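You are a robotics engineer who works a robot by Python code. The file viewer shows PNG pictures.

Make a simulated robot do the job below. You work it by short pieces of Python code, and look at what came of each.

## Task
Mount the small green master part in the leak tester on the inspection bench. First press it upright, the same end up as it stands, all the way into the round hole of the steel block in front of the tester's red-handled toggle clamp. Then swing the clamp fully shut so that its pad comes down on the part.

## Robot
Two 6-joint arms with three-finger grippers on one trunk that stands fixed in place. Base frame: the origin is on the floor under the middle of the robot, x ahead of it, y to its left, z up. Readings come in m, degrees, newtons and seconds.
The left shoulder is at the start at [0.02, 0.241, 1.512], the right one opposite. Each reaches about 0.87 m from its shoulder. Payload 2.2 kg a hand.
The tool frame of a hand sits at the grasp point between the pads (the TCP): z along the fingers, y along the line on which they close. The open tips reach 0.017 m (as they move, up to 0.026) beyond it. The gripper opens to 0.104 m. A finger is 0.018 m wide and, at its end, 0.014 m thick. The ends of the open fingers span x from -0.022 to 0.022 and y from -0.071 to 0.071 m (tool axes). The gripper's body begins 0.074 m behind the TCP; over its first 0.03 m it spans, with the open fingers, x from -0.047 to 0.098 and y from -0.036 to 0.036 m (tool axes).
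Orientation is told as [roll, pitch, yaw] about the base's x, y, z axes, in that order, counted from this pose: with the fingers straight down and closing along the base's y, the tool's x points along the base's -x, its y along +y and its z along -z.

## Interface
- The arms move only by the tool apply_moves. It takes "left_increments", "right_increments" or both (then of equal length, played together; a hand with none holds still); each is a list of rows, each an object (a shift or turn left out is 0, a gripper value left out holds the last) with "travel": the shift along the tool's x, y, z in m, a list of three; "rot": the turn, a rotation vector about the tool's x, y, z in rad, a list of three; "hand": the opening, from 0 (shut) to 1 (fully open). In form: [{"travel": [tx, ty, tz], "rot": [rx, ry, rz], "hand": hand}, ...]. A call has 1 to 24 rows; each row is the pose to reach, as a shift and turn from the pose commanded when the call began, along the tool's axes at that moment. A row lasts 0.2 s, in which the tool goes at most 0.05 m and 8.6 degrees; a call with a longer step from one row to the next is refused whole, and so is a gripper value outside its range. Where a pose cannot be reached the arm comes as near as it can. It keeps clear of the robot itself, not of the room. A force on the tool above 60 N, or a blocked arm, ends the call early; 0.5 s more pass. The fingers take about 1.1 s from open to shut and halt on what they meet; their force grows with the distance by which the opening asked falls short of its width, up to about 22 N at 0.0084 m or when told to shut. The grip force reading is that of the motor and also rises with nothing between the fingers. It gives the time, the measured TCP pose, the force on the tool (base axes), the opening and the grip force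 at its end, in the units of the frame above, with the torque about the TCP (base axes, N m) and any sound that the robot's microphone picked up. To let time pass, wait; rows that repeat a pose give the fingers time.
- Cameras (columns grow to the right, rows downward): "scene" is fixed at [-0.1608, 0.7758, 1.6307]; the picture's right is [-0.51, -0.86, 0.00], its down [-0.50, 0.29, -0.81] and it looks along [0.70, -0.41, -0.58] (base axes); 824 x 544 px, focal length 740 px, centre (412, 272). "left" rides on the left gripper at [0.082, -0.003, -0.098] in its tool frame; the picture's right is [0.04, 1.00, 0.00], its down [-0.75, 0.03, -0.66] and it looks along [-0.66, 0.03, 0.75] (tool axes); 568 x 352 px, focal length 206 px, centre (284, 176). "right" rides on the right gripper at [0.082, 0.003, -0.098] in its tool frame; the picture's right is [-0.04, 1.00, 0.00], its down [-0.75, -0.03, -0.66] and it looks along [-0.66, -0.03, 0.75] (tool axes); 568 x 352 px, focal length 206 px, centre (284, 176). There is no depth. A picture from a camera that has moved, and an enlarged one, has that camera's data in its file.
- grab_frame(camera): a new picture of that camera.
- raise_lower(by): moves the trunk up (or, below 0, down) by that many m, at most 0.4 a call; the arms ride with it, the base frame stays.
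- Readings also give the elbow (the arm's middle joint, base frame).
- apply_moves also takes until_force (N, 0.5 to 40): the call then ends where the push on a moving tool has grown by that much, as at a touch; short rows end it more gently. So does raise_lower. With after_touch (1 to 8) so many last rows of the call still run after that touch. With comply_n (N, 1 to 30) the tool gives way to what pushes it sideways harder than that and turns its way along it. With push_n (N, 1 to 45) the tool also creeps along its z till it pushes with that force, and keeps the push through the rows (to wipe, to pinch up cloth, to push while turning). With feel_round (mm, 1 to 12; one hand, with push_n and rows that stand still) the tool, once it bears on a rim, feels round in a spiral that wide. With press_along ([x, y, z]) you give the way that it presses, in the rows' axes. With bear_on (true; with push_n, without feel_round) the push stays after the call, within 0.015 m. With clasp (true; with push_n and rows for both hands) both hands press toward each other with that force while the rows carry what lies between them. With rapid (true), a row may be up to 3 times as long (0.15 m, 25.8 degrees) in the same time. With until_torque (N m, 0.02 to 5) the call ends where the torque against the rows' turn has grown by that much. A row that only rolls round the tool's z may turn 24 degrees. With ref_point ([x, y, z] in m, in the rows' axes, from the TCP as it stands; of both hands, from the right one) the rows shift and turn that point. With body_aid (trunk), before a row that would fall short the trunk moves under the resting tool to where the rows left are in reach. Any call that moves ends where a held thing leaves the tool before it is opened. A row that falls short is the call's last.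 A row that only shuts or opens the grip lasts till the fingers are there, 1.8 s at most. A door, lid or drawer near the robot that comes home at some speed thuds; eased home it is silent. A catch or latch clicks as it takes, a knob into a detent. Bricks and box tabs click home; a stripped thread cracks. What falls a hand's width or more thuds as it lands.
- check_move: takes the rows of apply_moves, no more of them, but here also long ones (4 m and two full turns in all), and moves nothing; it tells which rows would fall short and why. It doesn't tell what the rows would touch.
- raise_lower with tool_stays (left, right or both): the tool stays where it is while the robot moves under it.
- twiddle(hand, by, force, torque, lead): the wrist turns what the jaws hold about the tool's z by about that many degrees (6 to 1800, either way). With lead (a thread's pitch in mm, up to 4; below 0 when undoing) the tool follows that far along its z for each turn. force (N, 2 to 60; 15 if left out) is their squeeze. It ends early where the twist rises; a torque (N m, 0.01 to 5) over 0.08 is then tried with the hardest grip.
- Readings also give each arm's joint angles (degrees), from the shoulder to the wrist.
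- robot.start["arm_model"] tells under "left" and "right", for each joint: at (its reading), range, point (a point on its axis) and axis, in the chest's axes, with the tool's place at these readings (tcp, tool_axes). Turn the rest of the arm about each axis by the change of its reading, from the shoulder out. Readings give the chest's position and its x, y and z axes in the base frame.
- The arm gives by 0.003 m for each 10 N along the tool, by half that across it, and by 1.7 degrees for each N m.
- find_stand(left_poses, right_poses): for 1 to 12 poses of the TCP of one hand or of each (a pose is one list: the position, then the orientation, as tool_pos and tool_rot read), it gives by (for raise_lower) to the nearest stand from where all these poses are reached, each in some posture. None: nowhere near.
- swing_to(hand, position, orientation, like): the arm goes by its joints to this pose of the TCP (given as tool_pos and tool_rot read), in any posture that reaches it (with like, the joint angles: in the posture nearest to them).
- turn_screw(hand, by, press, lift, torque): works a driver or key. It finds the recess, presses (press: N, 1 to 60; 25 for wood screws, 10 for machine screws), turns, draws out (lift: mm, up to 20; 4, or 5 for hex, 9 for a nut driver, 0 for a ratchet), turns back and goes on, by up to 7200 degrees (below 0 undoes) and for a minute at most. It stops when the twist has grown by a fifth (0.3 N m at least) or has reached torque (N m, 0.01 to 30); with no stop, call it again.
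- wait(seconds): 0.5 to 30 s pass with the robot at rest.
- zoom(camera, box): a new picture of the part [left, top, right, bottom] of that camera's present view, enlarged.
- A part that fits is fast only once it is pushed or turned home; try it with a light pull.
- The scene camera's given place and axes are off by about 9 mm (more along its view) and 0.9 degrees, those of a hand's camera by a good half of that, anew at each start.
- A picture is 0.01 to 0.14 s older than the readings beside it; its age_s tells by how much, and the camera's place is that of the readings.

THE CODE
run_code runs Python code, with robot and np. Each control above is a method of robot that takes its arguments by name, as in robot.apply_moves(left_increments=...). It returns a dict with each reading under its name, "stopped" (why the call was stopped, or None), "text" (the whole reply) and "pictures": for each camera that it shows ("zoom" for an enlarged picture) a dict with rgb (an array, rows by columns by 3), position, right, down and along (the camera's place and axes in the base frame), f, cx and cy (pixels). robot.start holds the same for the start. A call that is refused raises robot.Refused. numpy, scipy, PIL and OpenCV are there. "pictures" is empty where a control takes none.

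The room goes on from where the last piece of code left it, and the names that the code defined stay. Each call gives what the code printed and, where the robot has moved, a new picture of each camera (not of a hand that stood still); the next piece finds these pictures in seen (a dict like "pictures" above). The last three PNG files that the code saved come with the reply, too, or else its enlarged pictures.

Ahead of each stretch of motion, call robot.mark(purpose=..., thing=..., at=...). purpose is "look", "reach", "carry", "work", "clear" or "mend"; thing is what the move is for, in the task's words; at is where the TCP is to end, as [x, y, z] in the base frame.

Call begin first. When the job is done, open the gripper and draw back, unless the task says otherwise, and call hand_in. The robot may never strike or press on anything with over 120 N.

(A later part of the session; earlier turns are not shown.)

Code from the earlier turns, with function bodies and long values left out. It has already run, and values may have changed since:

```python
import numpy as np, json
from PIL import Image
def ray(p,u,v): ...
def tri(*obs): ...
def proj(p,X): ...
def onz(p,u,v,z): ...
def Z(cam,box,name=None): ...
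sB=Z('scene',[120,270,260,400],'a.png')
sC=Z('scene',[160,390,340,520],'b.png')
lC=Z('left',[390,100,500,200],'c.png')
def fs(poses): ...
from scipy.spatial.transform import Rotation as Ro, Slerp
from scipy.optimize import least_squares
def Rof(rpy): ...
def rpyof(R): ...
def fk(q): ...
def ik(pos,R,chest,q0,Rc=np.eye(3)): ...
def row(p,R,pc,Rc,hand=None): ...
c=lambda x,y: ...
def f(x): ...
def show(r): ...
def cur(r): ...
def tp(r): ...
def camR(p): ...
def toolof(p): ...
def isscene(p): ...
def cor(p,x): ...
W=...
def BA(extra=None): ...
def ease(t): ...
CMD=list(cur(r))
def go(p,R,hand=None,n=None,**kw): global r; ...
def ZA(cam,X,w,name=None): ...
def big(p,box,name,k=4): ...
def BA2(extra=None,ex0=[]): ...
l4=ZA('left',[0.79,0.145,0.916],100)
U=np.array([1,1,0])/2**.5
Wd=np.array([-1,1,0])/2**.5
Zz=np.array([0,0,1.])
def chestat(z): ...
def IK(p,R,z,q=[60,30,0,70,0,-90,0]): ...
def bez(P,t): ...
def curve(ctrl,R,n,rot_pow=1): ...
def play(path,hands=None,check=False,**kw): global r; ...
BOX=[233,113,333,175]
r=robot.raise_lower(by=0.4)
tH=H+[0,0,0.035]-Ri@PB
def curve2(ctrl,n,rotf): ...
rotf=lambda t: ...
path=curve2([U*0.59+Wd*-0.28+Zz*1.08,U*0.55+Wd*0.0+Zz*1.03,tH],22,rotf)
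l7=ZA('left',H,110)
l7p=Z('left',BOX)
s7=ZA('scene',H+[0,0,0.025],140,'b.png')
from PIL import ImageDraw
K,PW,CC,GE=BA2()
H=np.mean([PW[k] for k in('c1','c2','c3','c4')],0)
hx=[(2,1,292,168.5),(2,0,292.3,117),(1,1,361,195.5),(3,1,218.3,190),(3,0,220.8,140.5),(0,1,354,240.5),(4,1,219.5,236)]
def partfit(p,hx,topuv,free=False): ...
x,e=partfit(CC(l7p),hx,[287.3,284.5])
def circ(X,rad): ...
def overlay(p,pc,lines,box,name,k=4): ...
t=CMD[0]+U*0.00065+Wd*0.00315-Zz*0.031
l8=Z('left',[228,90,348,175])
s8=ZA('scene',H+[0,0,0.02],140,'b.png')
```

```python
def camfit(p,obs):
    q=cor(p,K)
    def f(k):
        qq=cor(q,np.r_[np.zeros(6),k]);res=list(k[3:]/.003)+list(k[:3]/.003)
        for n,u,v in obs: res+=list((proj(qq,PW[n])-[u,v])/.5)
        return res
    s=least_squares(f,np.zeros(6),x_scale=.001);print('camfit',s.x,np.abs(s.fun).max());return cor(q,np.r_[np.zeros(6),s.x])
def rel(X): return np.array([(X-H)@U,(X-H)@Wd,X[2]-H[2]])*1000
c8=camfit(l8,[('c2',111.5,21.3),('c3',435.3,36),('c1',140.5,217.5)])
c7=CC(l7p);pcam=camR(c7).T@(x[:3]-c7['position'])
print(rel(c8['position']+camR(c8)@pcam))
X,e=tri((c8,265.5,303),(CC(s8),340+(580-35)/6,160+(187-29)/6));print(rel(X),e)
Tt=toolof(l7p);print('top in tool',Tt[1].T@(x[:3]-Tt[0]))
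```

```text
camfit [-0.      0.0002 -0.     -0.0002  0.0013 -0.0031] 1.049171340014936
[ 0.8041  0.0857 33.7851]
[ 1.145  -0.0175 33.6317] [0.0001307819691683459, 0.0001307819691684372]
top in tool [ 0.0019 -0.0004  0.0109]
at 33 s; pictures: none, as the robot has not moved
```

```python
p0=CMD[0].copy()
path=[(p0-U*0.001-Zz*d/1000,CMD[1]) for d in (1.2,2.4,3.5,4.5,5.5,6.5,7.7,9,10.2,11.3,12.2)]
robot.mark(purpose='work',thing='small green master part into the round hole of the steel block',at=path[-1][0].tolist())
play(path,until_force=8)
def look():
    l=Z('left',[228,90,348,175]);big(l,(0,0,568,352),'a.png',2)
    s=ZA('scene',H+[0,0,0.02],140,'b.png');return l,s
l9,s9=look()
overlay(s9,CC(s9),[circ(H+[0,0,.0215],.0034),circ(H+[0,0,.0215],.0053)],(340,160,480,300),'c.png',6)
```

```text
stopped: None
time_s: 35.7
left_tool_pos: [0.3915, 0.6171, 0.9819]
left_tool_rot: [0.0, -22.3, 44.9]
left_contact_force: [0.0, 0.8, 0.7]
left_wrist_torque: [0.04, 0.02, -0.01]
left_gripper_width: 0.0181
left_grip_force: 21.9
left_joint angles: [-9.5, 61.1, 0.0, 91.6, 43.3, -66.2, 51.4]
left_elbow: [0.0255, 0.5428, 1.2432]
left joints allow a turn about the tool's z of: [220.0, -120.0]
trunk travel left (down, up): [-0.604, 0.138]
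chest position: [0.0027, -0.0005, 1.4121]
chest axes: [[1.0, 0.0, -0.0045], [0.0, 1.0, -0.0002], [0.0045, 0.0002, 1.0]]
at 36 s; pictures: scene, left, a.png, b.png, c.png
```

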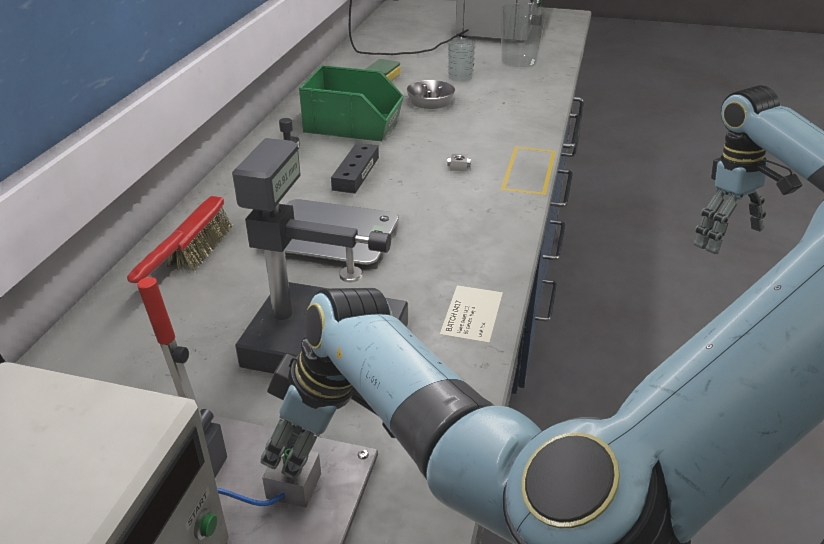

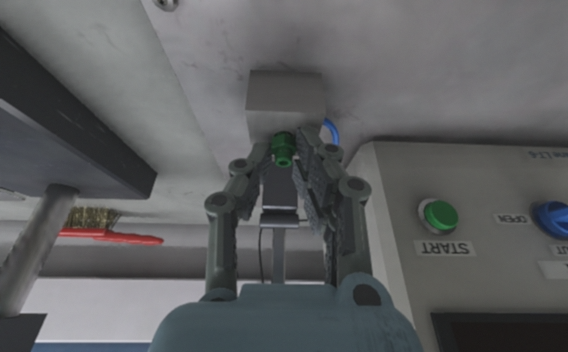

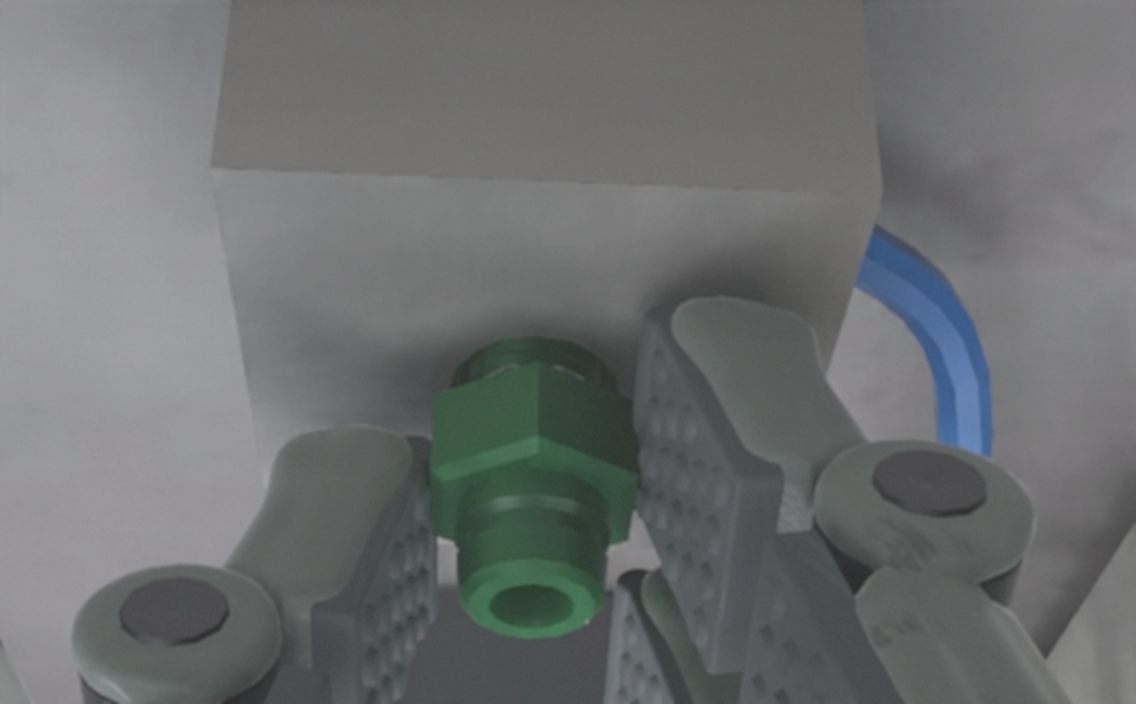

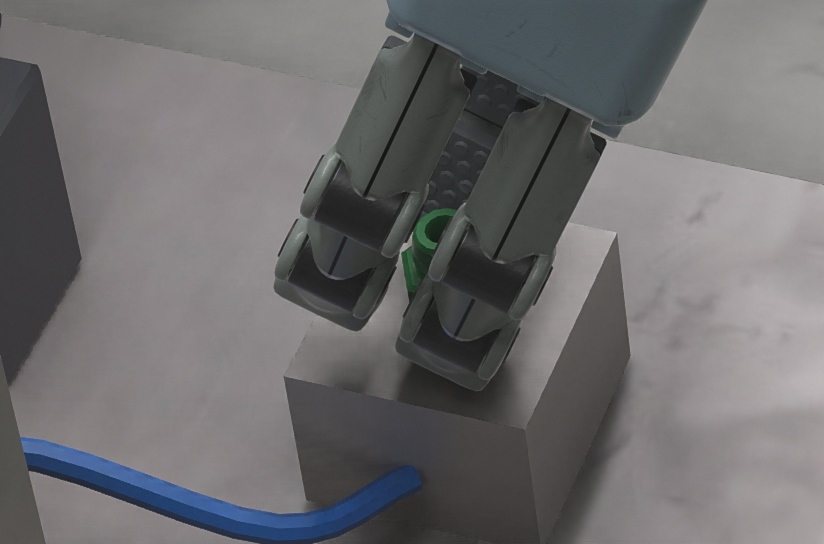

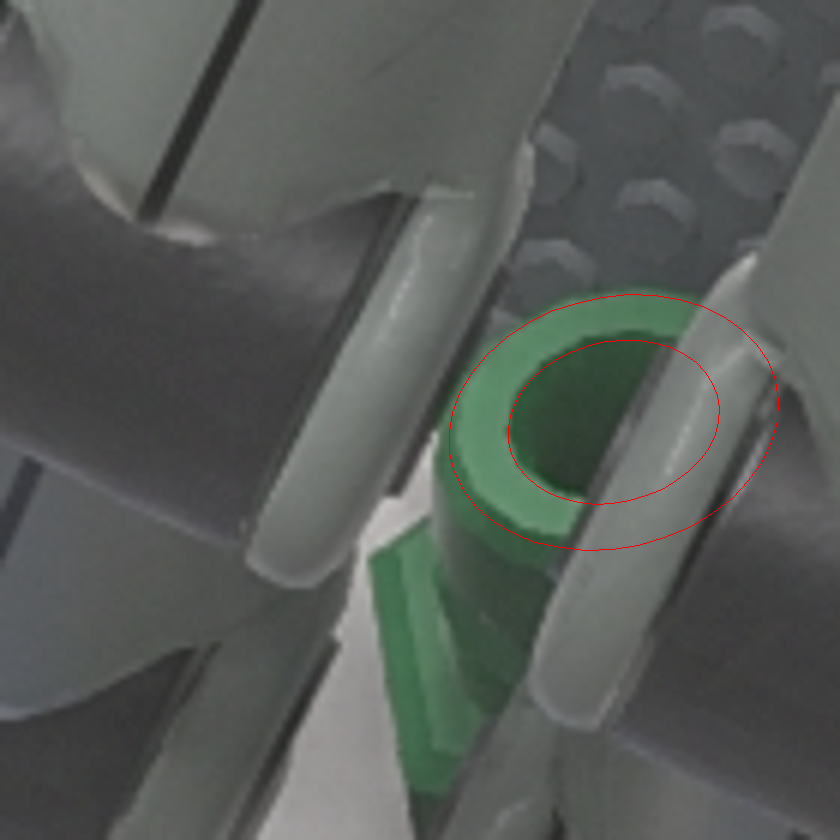

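```python
topc=CMD[0]+CMD[1]@np.array([0.0019,0,0.0109])   # part top, in commanded coordinates
Hc=topc-Zz*0.0218;print(Hc-H)
Rv=Rof([0,0,45]);tv=Hc+Zz*(0.025+0.011)-Wd*0.0007
robot.mark(purpose='reach',thing='small green master part',at=tv.tolist())
tip0=CMD[0]+CMD[1][:,2]*0.025;tip1=tv-Zz*0.025
path=[(CMD[0],CMD[1])]
for i in range(1,7):
    s=ease(i/6);R=Rof([0,-22.25*(1-s),45]);path.append((tip0+(tip1-tip0)*s-R[:,2]*0.025,R))
play(path,hands=[0.26]*7)
l10,s10=look()
overlay(s10,CC(s10),[circ(H+[0,0,.018],.0034),circ(H+[0,0,.018],.0053)],(340,160,480,300),'c.png',6)
```

```text
[-0.0018 -0.0002 -0.0011]
stopped: None
time_s: 37.9
left_tool_pos: [0.3945, 0.6184, 0.9859]
left_tool_rot: [-0.1, 0.2, 44.9]
left_contact_force: [-0.3, 0.3, 0.2]
left_wrist_torque: [-0.04, 0.0, 0.04]
left_gripper_width: 0.027
left_grip_force: 0.1
left_joint angles: [12.1, 53.0, 0.0, 71.3, 51.6, -90.4, 30.0]
left_elbow: [0.0935, 0.5167, 1.2173]
left joints allow a turn about the tool's z of: [200.0, -140.0]
trunk travel left (down, up): [-0.604, 0.138]
chest position: [0.0026, -0.0005, 1.4121]
chest axes: [[1.0, 0.0, -0.0045], [0.0, 1.0, -0.0002], [0.0045, 0.0002, 1.0]]
at 38 s; pictures: scene, left, a.png, b.png, c.png
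```

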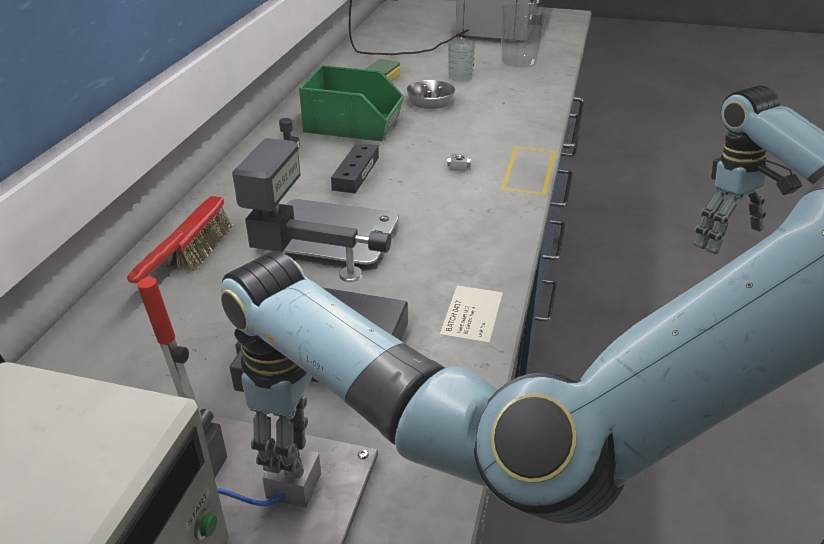

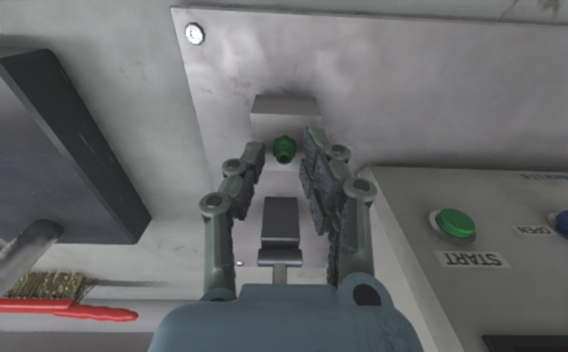

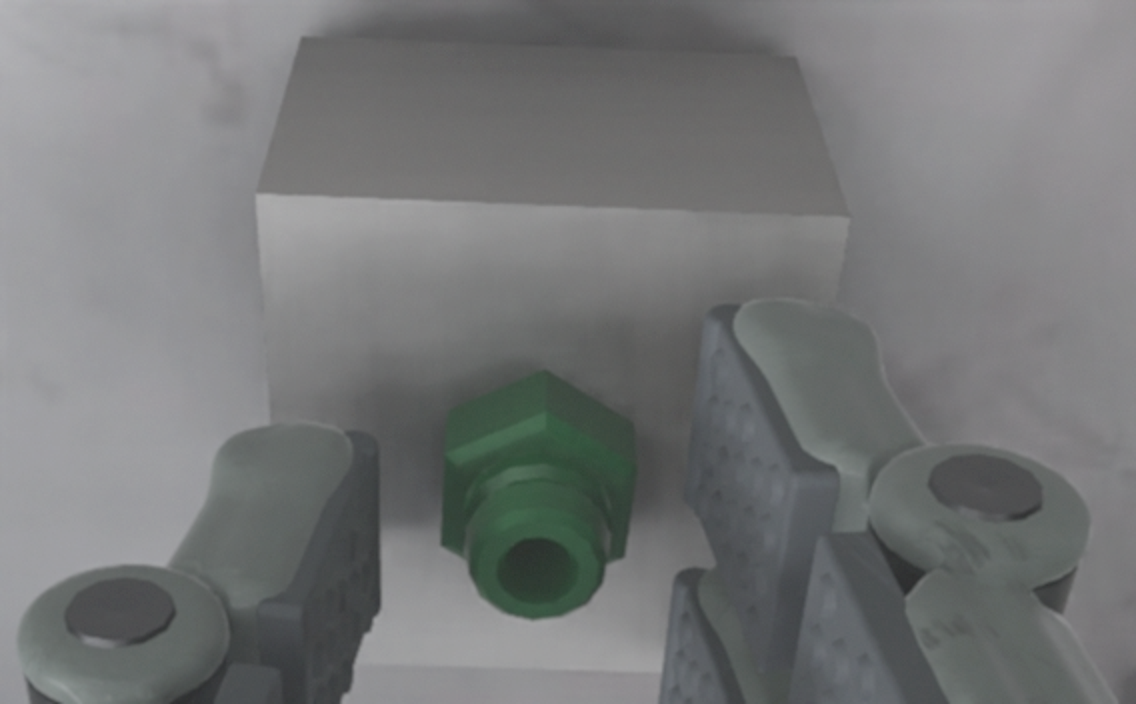

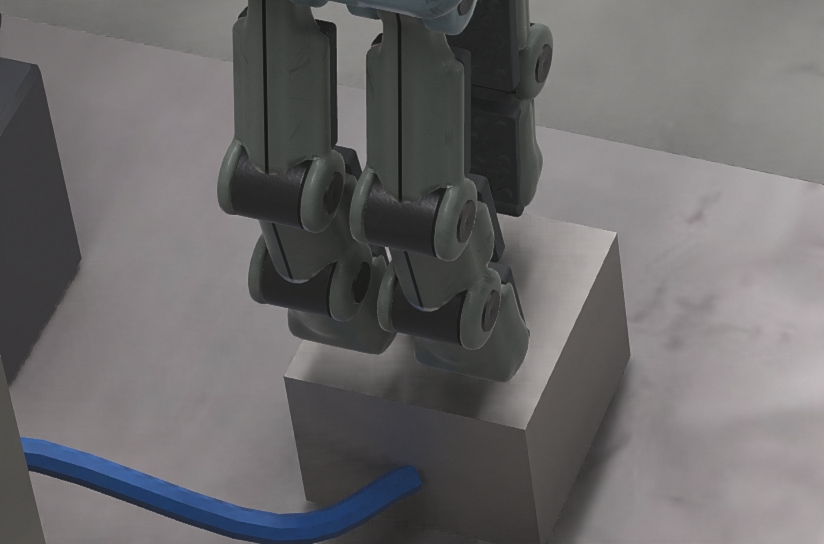

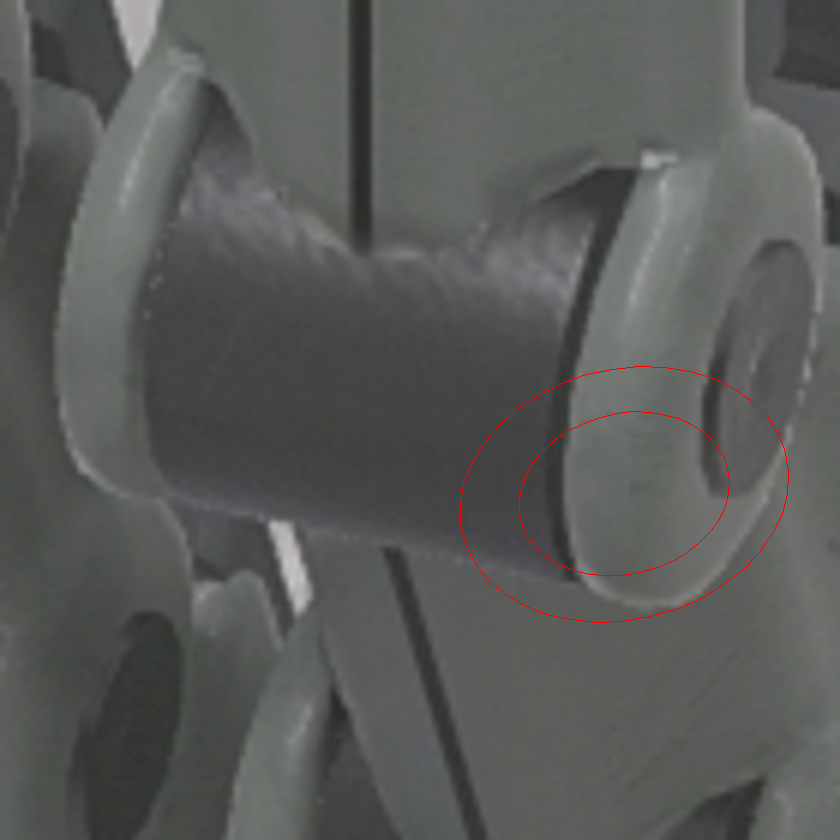

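```python
def camfit2(p,obs,far):
    q=cor(p,K)
    def f(k):
        qq=cor(q,np.r_[np.zeros(6),k]);res=list(k[3:]/.003)+list(k[:3]/.003)
        for n,u,v in obs: res+=list((proj(qq,PW[n])-[u,v])/.5)
        a,b=proj(qq,PW['c1']),proj(qq,PW['c4']);d=(b-a)/np.linalg.norm(b-a)
        for uv in far: e=np.array(uv)-a;res.append((d[0]*e[1]-d[1]*e[0])/.5)
        return res
    s=least_squares(f,np.zeros(6),x_scale=.001);print('camfit',s.x,np.abs(s.fun).max());return cor(q,np.r_[np.zeros(6),s.x])
c10=camfit2(l10,[('c2',128.3,96.5),('c3',425,108.3)],[(185,332),(325,336)])
hx10=[(2,1,272.7,206.5),(2,0,273,185),(1,1,318.5,234),(1,0,317,212),(3,1,222.5,228.5),(3,0,224,206.5),(0,1,312,278),(4,1,220.5,273)]
for fr in (False,True):
    x10,e=partfit(c10,hx10,[268.5,285.3],fr);print(rel(x10[:3]),x10[3:],e)
q=cor(l10,K);Tt=toolof(l10)
print('top in tool',Tt[1].T@(q['position']+camR(q)@camR(c10).T@(x10[:3]-c10['position'])-Tt[0]))
o,d=ray(c10,268.5,285.3);print('on axis',rel(o+d*((H-o)@U)/(d@U)))
```

```text
camfit [ 0.0008 -0.0004 -0.0002  0.0017  0.0008 -0.0016] 0.5817842919732357
[ 0.4821 -0.4982 17.103 ] [1.8019 0.     0.    ] 0.8282747856914057
[ 0.5238 -0.5774 17.063 ] [1.8064 0.0046 0.0072] 0.8154516622551284
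top in tool [-0.0005  0.0006  0.019 ]
on axis [ 0.     -0.6068 17.6086]
at 38 s; pictures: none, as the robot has not moved
```

```python
t=CMD[0]+U*0.0003-Zz*0.0024
robot.mark(purpose='work',thing='small green master part, pressed all the way into the hole',at=t.tolist())
play([(t,Rv)]*3,hands=[0.22,0.15,0.0])
l11=Z('left',[228,90,348,175]);big(l11,(0,0,568,352),'c.png',2)
pre=[CMD[0].copy(),CMD[1].copy()]
path=[(t-Zz*d/1000,Rv) for d in (1,2,3,4,5,6,7,8,9)]
play(path,until_force=20)
l12,s12=look()
```

```text
stopped: None
time_s: 39.0
left_tool_pos: [0.3931, 0.6189, 0.9831]
left_tool_rot: [-0.1, 0.2, 44.9]
left_contact_force: [0.3, -0.5, 0.8]
left_mean force: [-0.08, -0.04, 1.1]
left_wrist_torque: [0.02, 0.03, -0.03]
left_gripper_width: 0.0119
left_grip_force: 21.5
left_joint angles: [12.3, 52.7, 0.0, 70.8, 51.3, -90.2, 29.7]
left_elbow: [0.0943, 0.5162, 1.2149]
left joints allow a turn about the tool's z of: [200.0, -140.0]
trunk travel left (down, up): [-0.604, 0.138]
chest position: [0.0026, -0.0007, 1.4121]
chest axes: [[1.0, 0.0, -0.0044], [0.0, 1.0, -0.0001], [0.0044, 0.0001, 1.0]]
stopped: None
time_s: 41.2
left_tool_pos: [0.3934, 0.6188, 0.9828]
left_tool_rot: [0.1, 0.0, 44.7]
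left_contact_force: [-3.4, -0.9, 18.7]
left_wrist_torque: [-0.02, 0.1, -0.07]
left_gripper_width: 0.0119
left_grip_force: 22.1
left_joint angles: [12.8, 52.3, 0.0, 70.1, 50.5, -90.1, 29.1]
left_elbow: [0.097, 0.5138, 1.2109]
left joints allow a turn about the tool's z of: [200.0, -140.0]
trunk travel left (down, up): [-0.604, 0.138]
chest position: [-0.0005, -0.0023, 1.412]
chest axes: [[1.0, 0.0001, -0.0032], [-0.0001, 1.0, 0.0015], [0.0032, -0.0015, 1.0]]
at 41 s; pictures: scene, left, c.png, a.png, b.png
```

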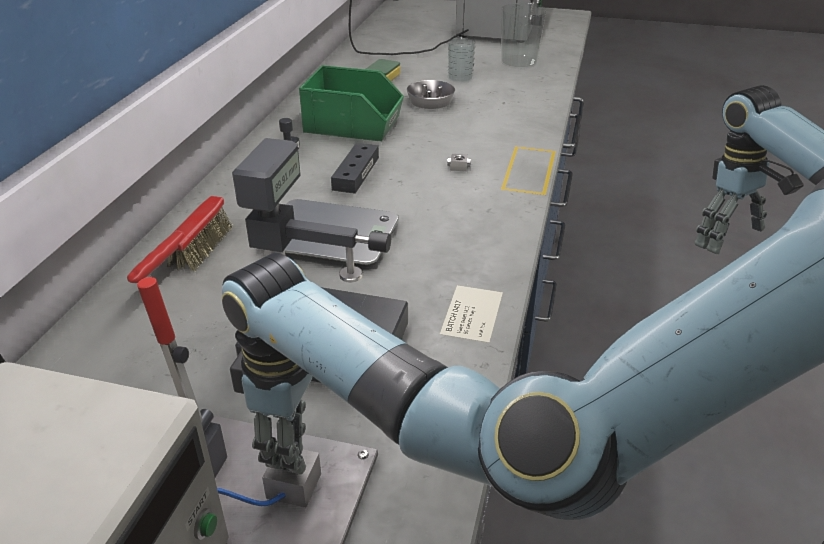

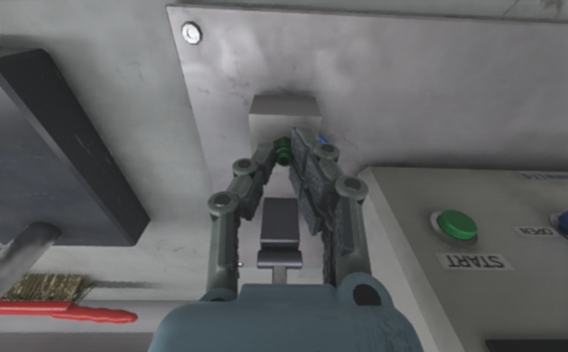

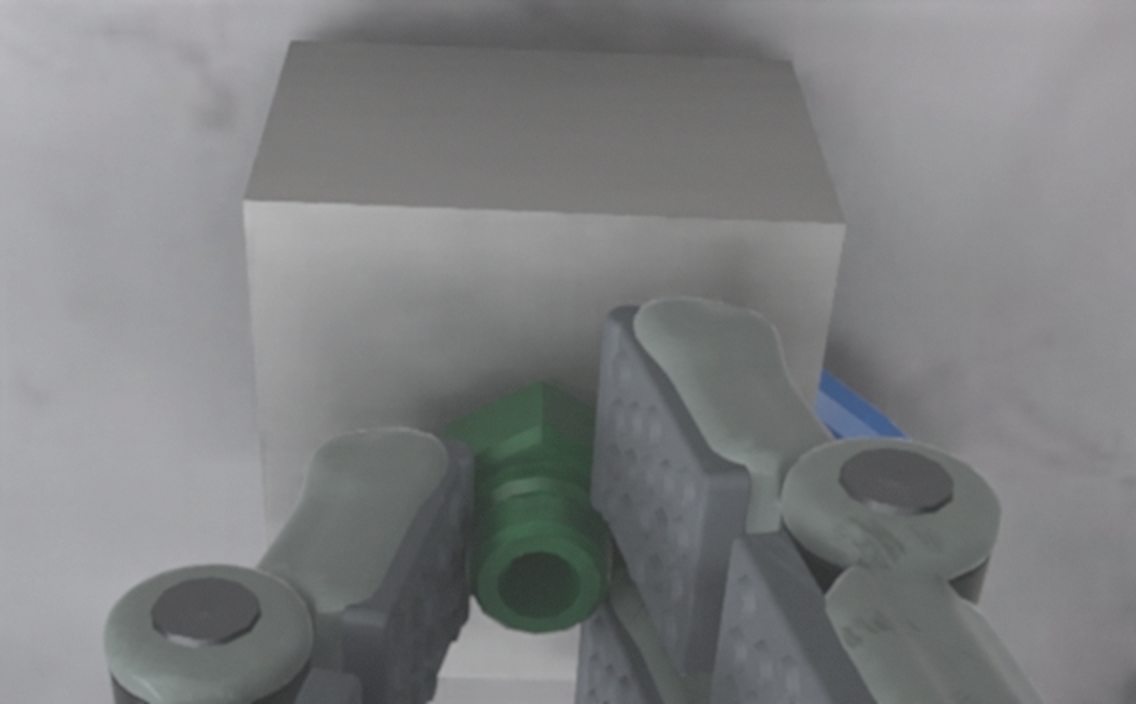

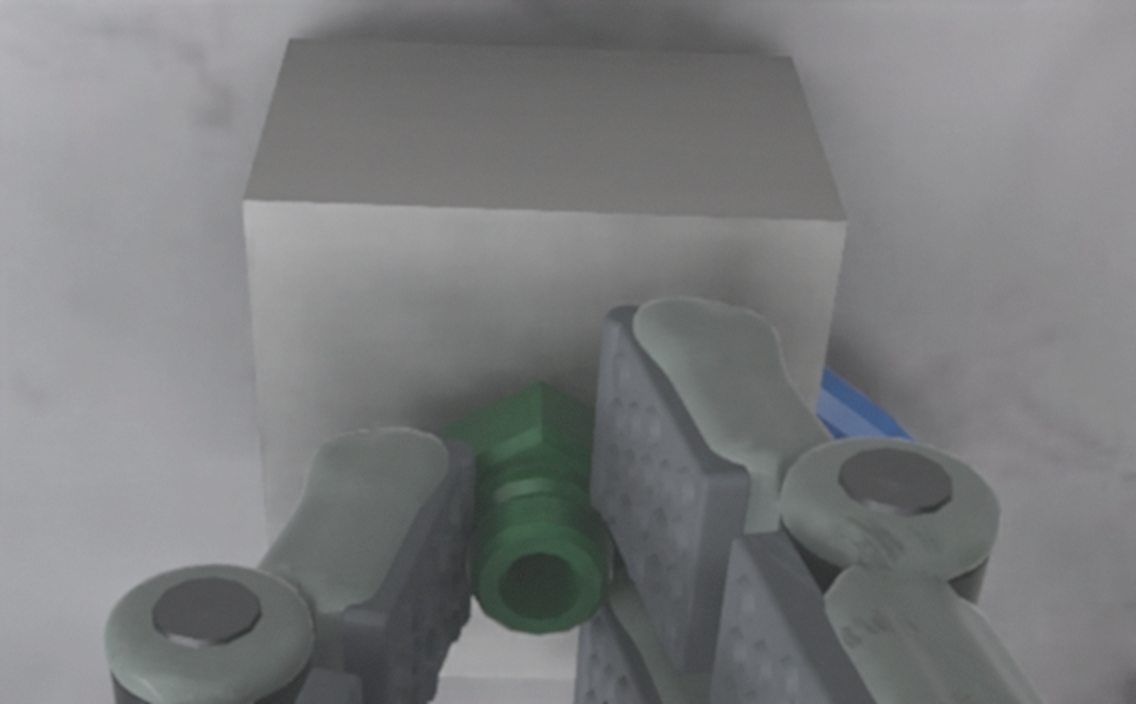

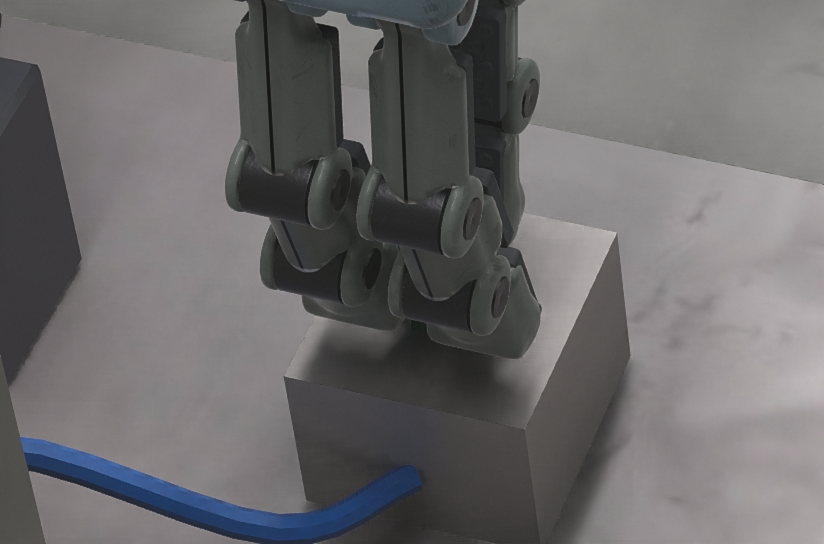

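```python
t=pre[0]
robot.mark(purpose='work',thing='small green master part, light pull to check the fit',at=(t+Zz*0.002).tolist())
play([(t+Zz*d/1000,Rv) for d in (-6,-3,-0.5,1,2,2,2)])
l13=Z('left',[228,90,348,175]);big(l13,(0,0,568,352),'a.png',2)
```

```text
stopped: None
time_s: 42.7
left_tool_pos: [0.3941, 0.6176, 0.9844]
left_tool_rot: [-0.1, 0.3, 45.0]
left_contact_force: [0.2, -0.2, -0.6]
left_mean force: [0.38, 0.04, 0.05]
left_wrist_torque: [0.01, -0.01, -0.01]
left_gripper_width: 0.0119
left_grip_force: 21.9
left_joint angles: [12.3, 52.8, 0.0, 70.9, 51.3, -90.4, 29.8]
left_elbow: [0.0942, 0.5137, 1.2128]
left joints allow a turn about the tool's z of: [200.0, -140.0]
trunk travel left (down, up): [-0.604, 0.138]
chest position: [0.0008, 0.0002, 1.4115]
chest axes: [[1.0, 0.0, -0.0046], [0.0, 1.0, -0.0002], [0.0046, 0.0002, 1.0]]
at 43 s; pictures: scene, a.png
```

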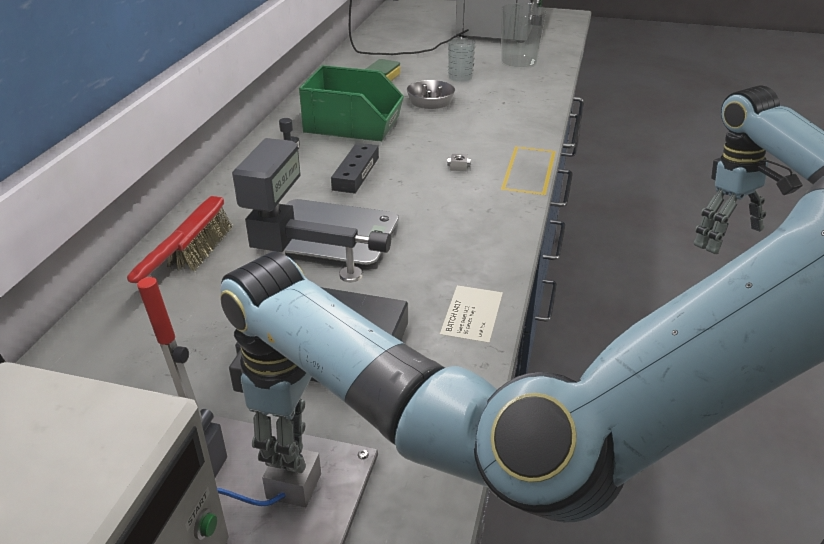

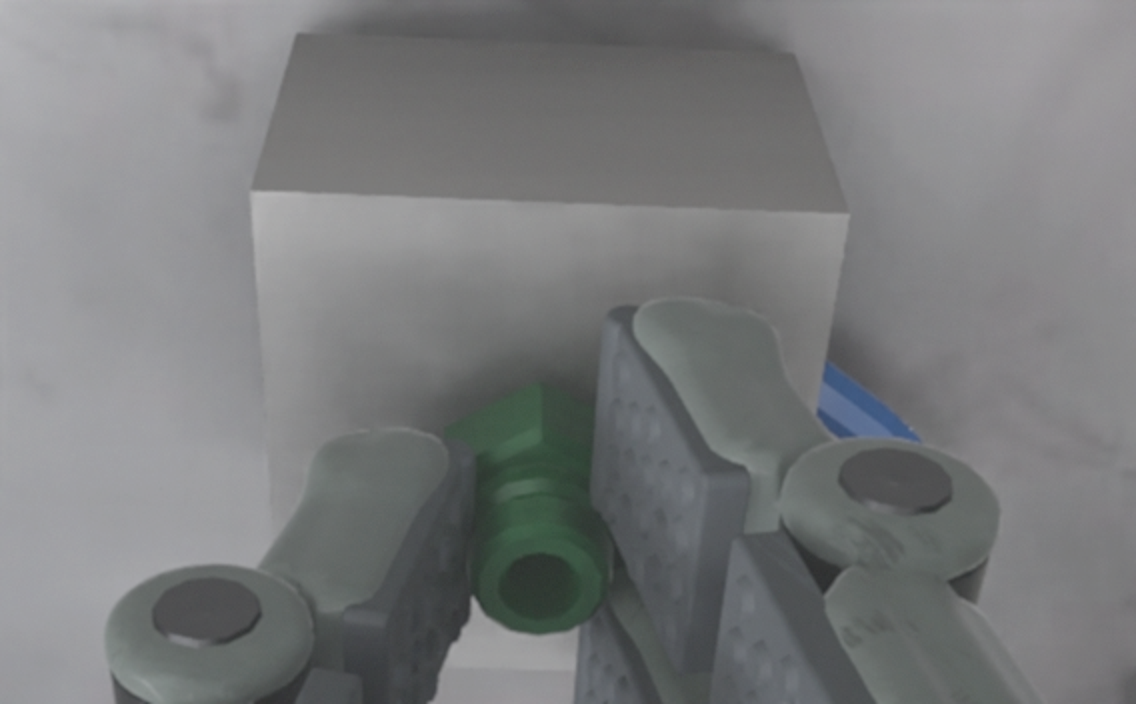

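```python
def held(l,obs,far,depth=None):
    cc=camfit2(l,obs,far);o,d=ray(cc,270,292.5);return cc,o,d
cc,o,d=held(l12,[('c2',122,100),('c3',423.3,110.3)],[(225,339),(285,340.5)])
DEP=(H[2]+0.0173-o[2])/d[2];print('pressed',rel(o+d*DEP))
cc,o,d=held(l13,[('c2',125.7,95.3),('c3',424.5,106.7)],[(230,333.5),(285,335)]);e13=rel(o+d*DEP);print('pulled',e13)
t=CMD[0]+Zz*0.021-U*e13[0]/1000-Wd*e13[1]/1000
robot.mark(purpose='work',thing='small green master part, lifted clear to press it home again',at=t.tolist())
go(t,Rv,n=5)
l14=Z('left',[228,85,348,170]);big(l14,(0,0,568,352),'a.png',2)
s14=ZA('scene',H+[0,0,0.02],140,'b.png')
```

```text
camfit [-0.      0.0014  0.0017  0.0033  0.0002  0.0004] 1.0998064884683554
pressed [ 0.51    0.1978 17.3   ]
camfit [ 0.0001 -0.      0.0005  0.0009  0.0002 -0.0001] 0.3141172049998561
pulled [ 0.4918 -0.1296 19.0788]
stopped: None
time_s: 44.2
left_tool_pos: [0.3931, 0.6175, 1.006]
left_tool_rot: [-0.1, 0.3, 45.0]
left_contact_force: [0.9, 0.2, -0.2]
left_wrist_torque: [-0.02, -0.01, 0.02]
left_gripper_width: 0.0119
left_grip_force: 21.7
left_joint angles: [11.9, 55.0, 0.0, 73.6, 53.6, -92.2, 31.5]
left_elbow: [0.0896, 0.522, 1.226]
left joints allow a turn about the tool's z of: [200.0, -140.0]
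trunk travel left (down, up): [-0.604, 0.138]
chest position: [0.0008, 0.0002, 1.4115]
chest axes: [[1.0, 0.0, -0.0045], [0.0, 1.0, -0.0002], [0.0045, 0.0002, 1.0]]
at 44 s; pictures: scene, left, a.png, b.png
```

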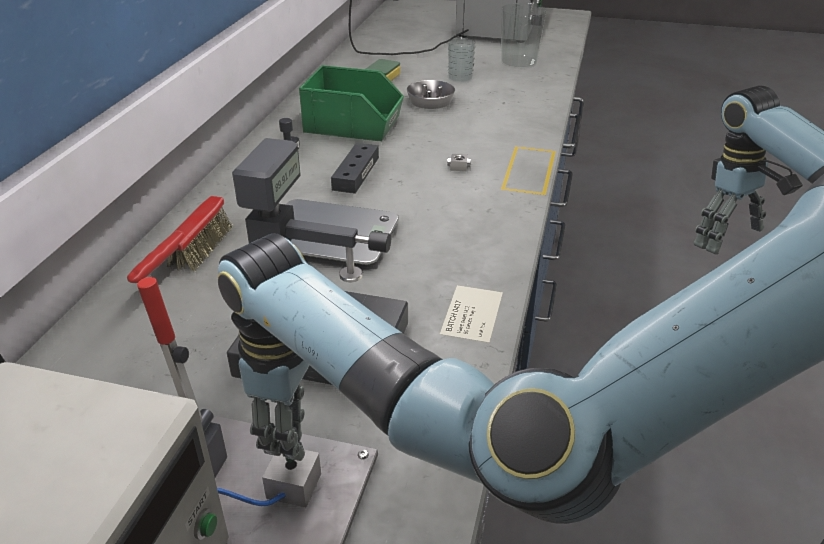

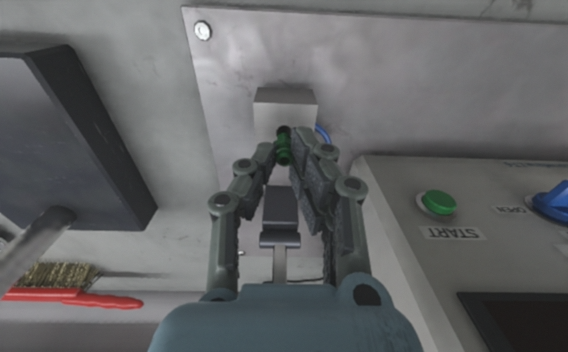

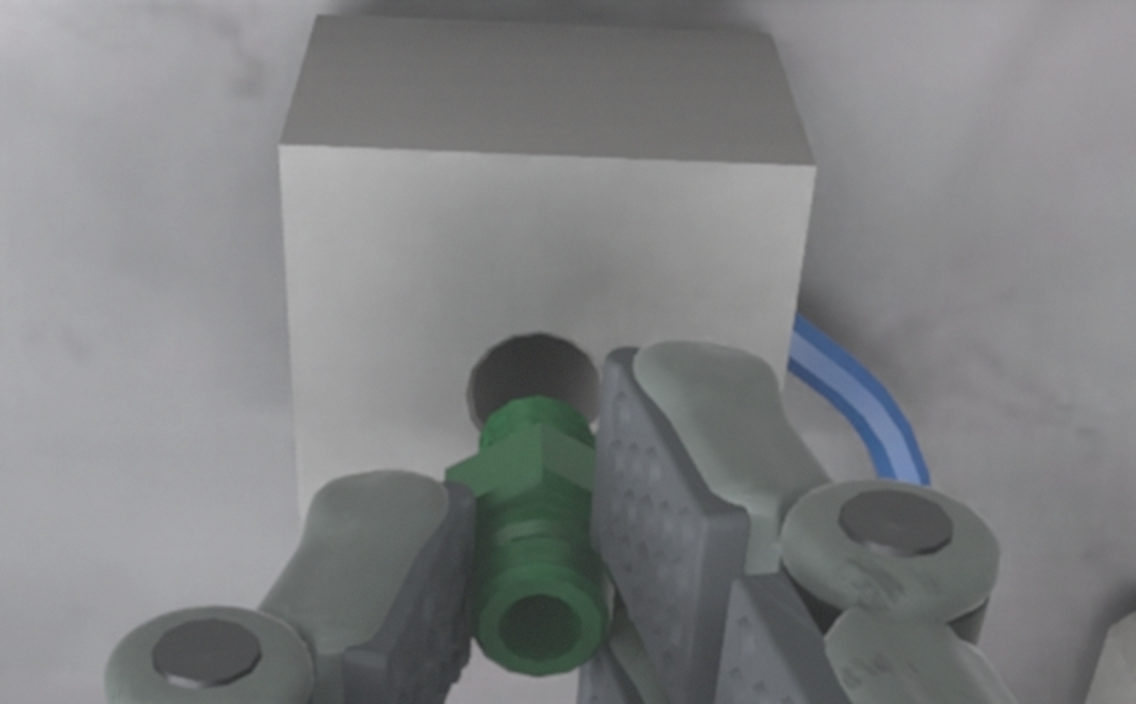

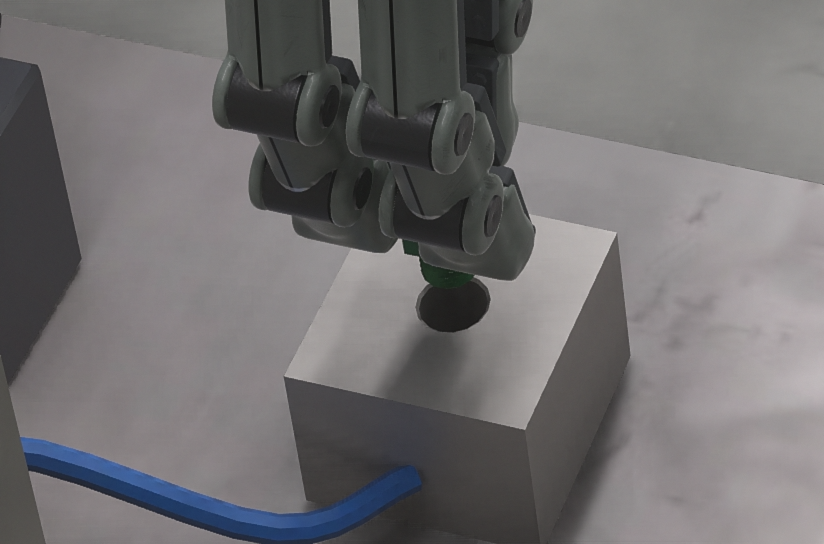

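```python
cc=camfit2(l14,[('c2',139.3,72),('c3',407.8,82.3),('hole',267.5,196)],[]);o,d=ray(cc,270,313);e14=rel(o+d*DEP);print(e14)
seat=CMD[0]-Zz*0.023-Wd*np.clip(e14[1],-.5,.5)/1000
path=[(seat+Zz*d/1000,Rv) for d in (20,16,12.5,10,7.5,5,2.5,0.5,-1.5,-3.5,-5.5,-7.5,-9.5,-11,-12.5,-13.5,-14.5)]
robot.mark(purpose='work',thing='small green master part, pressed all the way into the hole',at=seat.tolist())
play(path,until_force=32)
l15=Z('left',[228,90,348,175]);big(l15,(0,0,568,352),'a.png',2)
```

```text
camfit [ 0.001   0.0012  0.0002 -0.0021  0.0008 -0.0006] 1.724282437512045
[-0.1834 -0.1743 40.3628]
stopped: None
time_s: 47.8
left_tool_pos: [0.3939, 0.6183, 0.9828]
left_tool_rot: [0.3, -0.2, 44.8]
left_contact_force: [-4.2, -0.6, 29.3]
left_wrist_torque: [-0.01, 0.14, 0.0]
left_gripper_width: 0.0119
left_grip_force: 22.1
left_joint angles: [12.6, 52.2, 0.0, 70.3, 50.3, -89.9, 29.3]
left_elbow: [0.0993, 0.5125, 1.2108]
left joints allow a turn about the tool's z of: [200.0, -140.0]
trunk travel left (down, up): [-0.604, 0.138]
chest position: [-0.0006, -0.0039, 1.4116]
chest axes: [[1.0, 0.0001, -0.0026], [-0.0001, 1.0, 0.0022], [0.0026, -0.0022, 1.0]]
at 48 s; pictures: scene, left, a.png
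```

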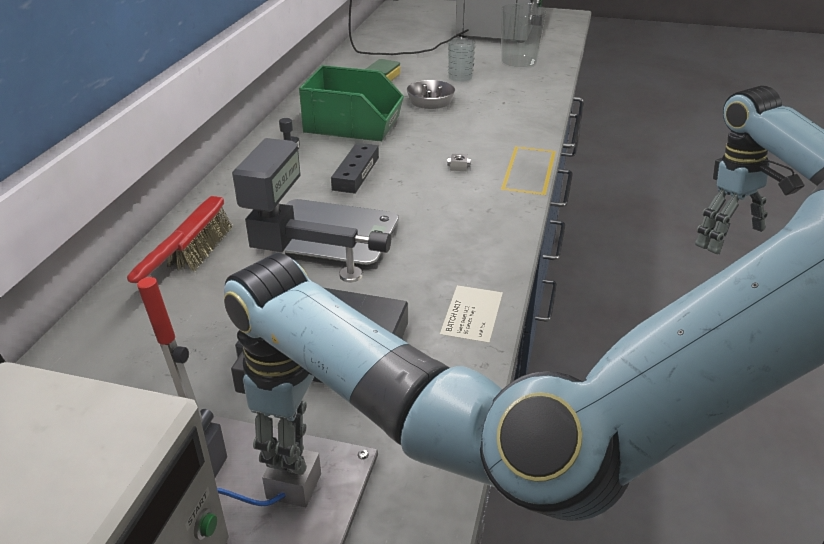

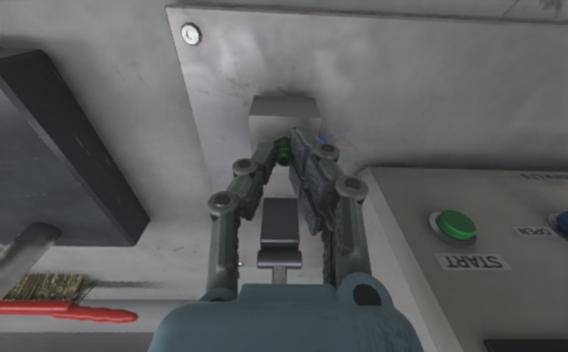

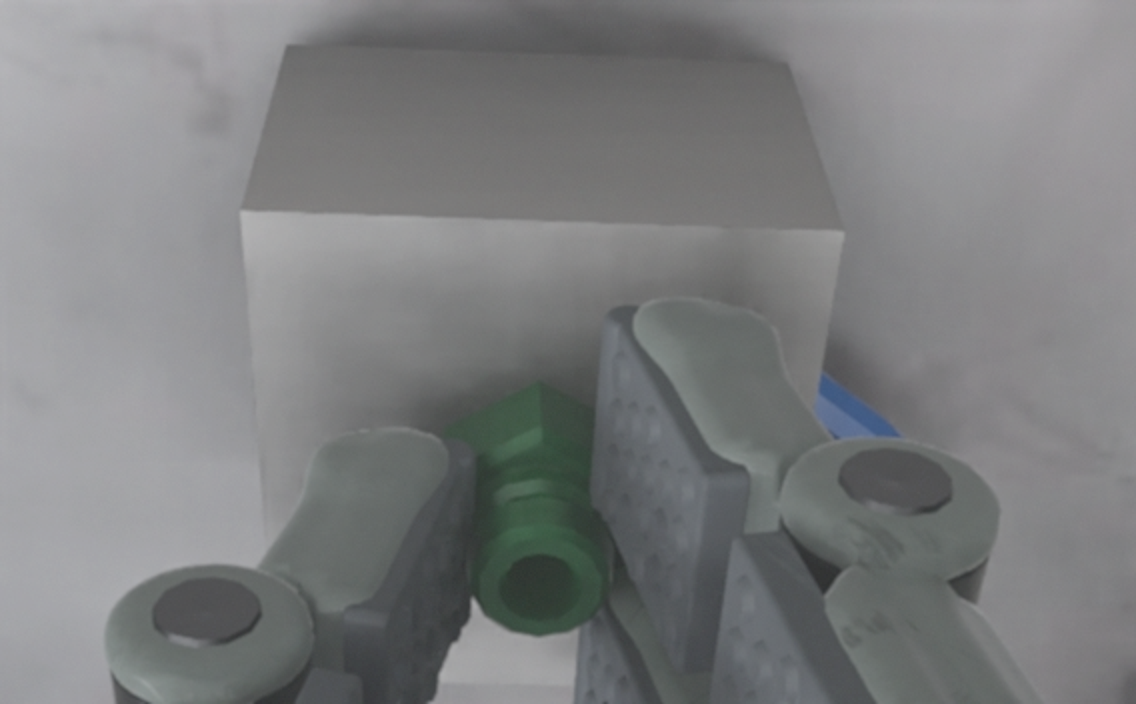

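```python
robot.mark(purpose='work',thing='small green master part, light pull to check the fit',at=(seat+Zz*0.001).tolist())
play([(seat+Zz*d/1000,Rv) for d in (-11,-7,-3.5,-1,0.3,1,1,1,1)])
l16=Z('left',[228,90,348,175]);big(l16,(0,0,568,352),'a.png',2)
lh=Z('left',[215,190,345,290]);big(lh,(0,0,568,352),'b.png',2)
```

```text
stopped: None
time_s: 49.7
left_tool_pos: [0.3945, 0.6198, 0.9838]
left_tool_rot: [0.0, 0.1, 44.9]
left_contact_force: [-0.2, 0.0, -0.2]
left_mean force: [0.15, 0.37, -0.21]
left_wrist_torque: [0.0, 0.02, -0.03]
left_gripper_width: 0.0119
left_grip_force: 21.0
left_joint angles: [12.0, 52.8, 0.0, 71.1, 51.2, -90.1, 29.9]
left_elbow: [0.0928, 0.515, 1.2133]
left joints allow a turn about the tool's z of: [200.0, -140.0]
trunk travel left (down, up): [-0.604, 0.138]
chest position: [0.0012, 0.0006, 1.4121]
chest axes: [[1.0, 0.0, -0.0046], [0.0, 1.0, -0.0002], [0.0046, 0.0002, 1.0]]
at 50 s; pictures: scene, a.png, b.png
```

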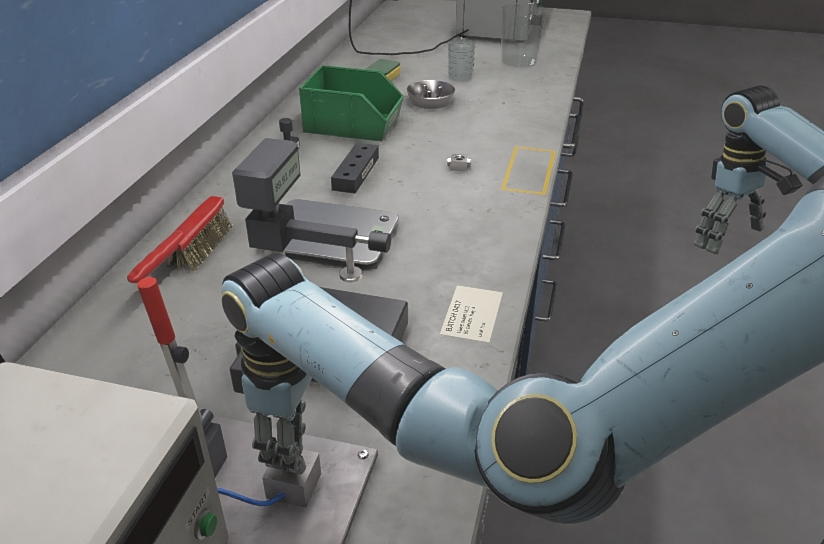

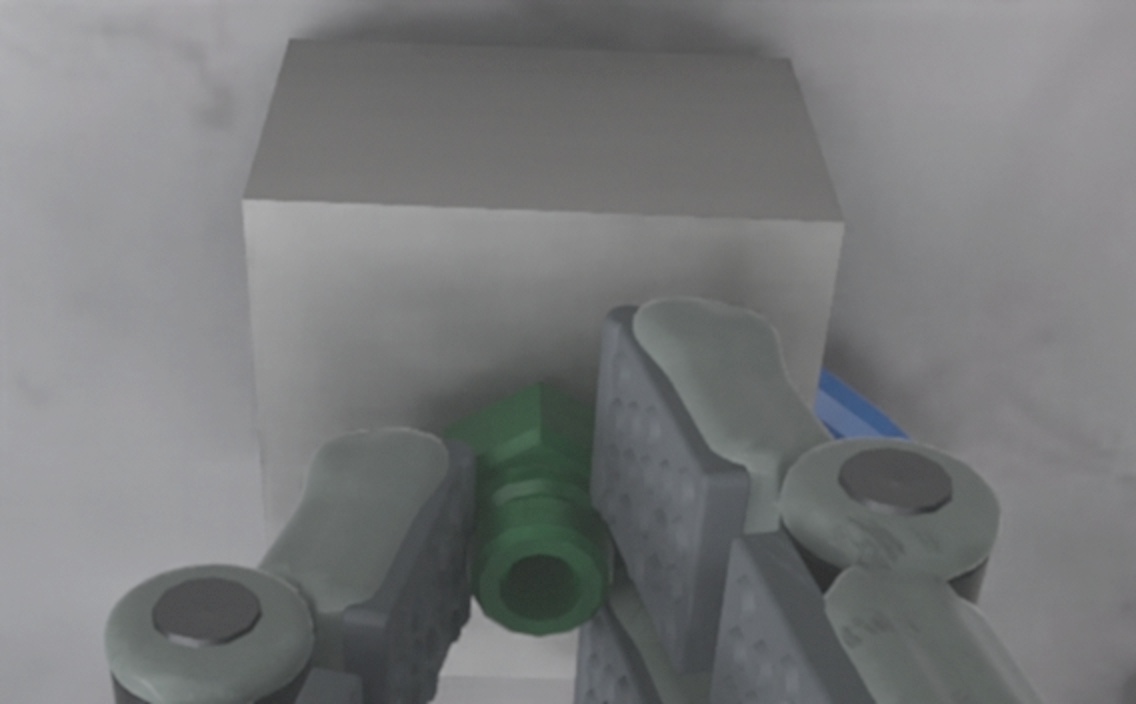

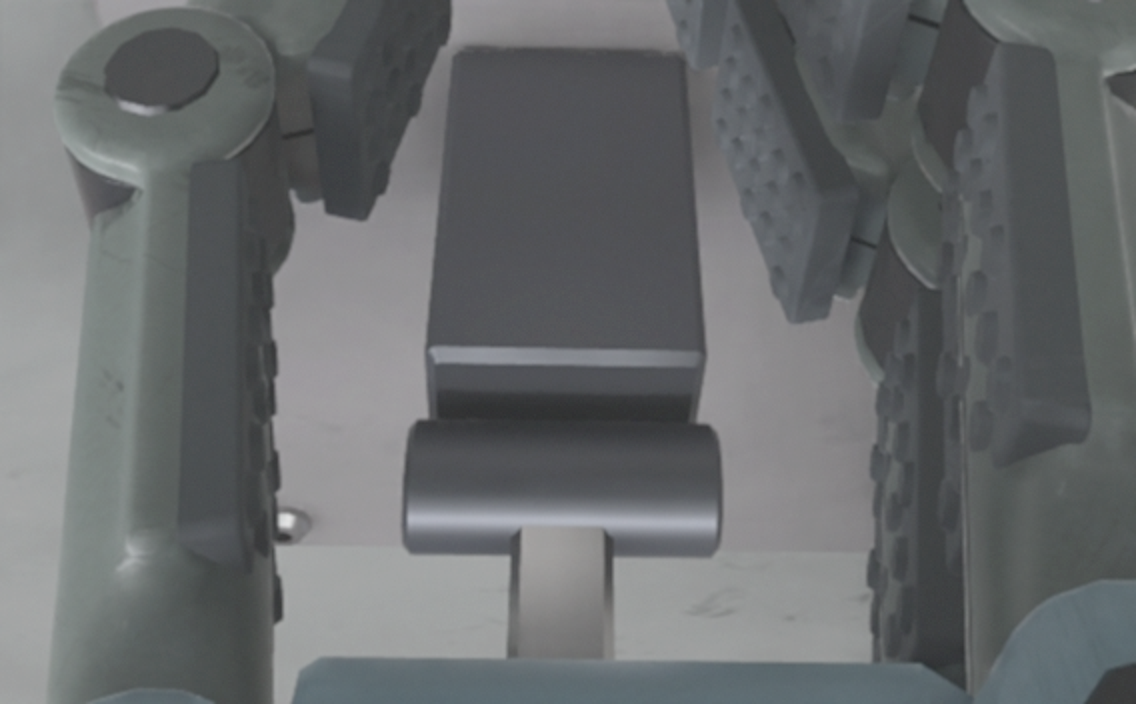

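```python
c16=camfit2(l16,[('c2',121.5,99.5),('c3',421.5,110.3)],[(225,338),(285,339.5)])
ch_=dict(lh);ch_.update({k:c16[k] for k in('position','right','down','along')})
def onW(p,u,v,w=0):
    o,d=ray(p,u,v);return o+d*((H-o)@Wd+w)/(d@Wd)
X,e=tri((ch_,281.5,244),(CC(lC),202,90));print('hinge',rel(X),e);HG=X
print('htop',rel(PW['htop']),'pad',rel(PW['pad']))
Xb,e=tri((CC(sB),313,289),(CC(lC),326,217));print('handle base',rel(Xb),e)
for n,P in (('top',PW['htop']),('base',Xb),('pad',PW['pad'])):
    v=P-HG;print(n,np.hypot(v@U,v[2]),np.degrees(np.arctan2(v[2],-v@U)))
def circW(X,rad): return [np.array(X)+rad*(np.cos(a)*U+np.sin(a)*Zz) for a in np.linspace(0,2*np.pi,40)]
L=[circW(HG+Wd*s*.02,.009) for s in(-1,1)]+[[HG,PW['htop']]]
overlay(sC,CC(sC),L,(60,0,400,300),'a.png',3)
overlay(lC,CC(lC),L,(0,0,568,352),'b.png',2)
overlay(lh,ch_,L[:2],(0,0,568,352),'c.png',2)
```

```text
camfit [ 0.0002  0.0017  0.0005  0.003   0.0005 -0.0004] 0.9931946192306117
hinge [112.2625   0.8598  32.1327] [0.0008817868196416518, 0.0008817868196414883]
htop [130.4422  -0.2799 238.3894] pad [106.1751   0.0774 145.8553]
handle base [125.7466  -0.3448 165.3049] [0.001441390836992068, 0.0014413908369921194]
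top 0.20705631739477356 95.0370852282741
base 0.13385311254851123 95.78164175541158
pad 0.11388537744102606 86.93594529532349
at 50 s; pictures: a.png, b.png, c.png
```

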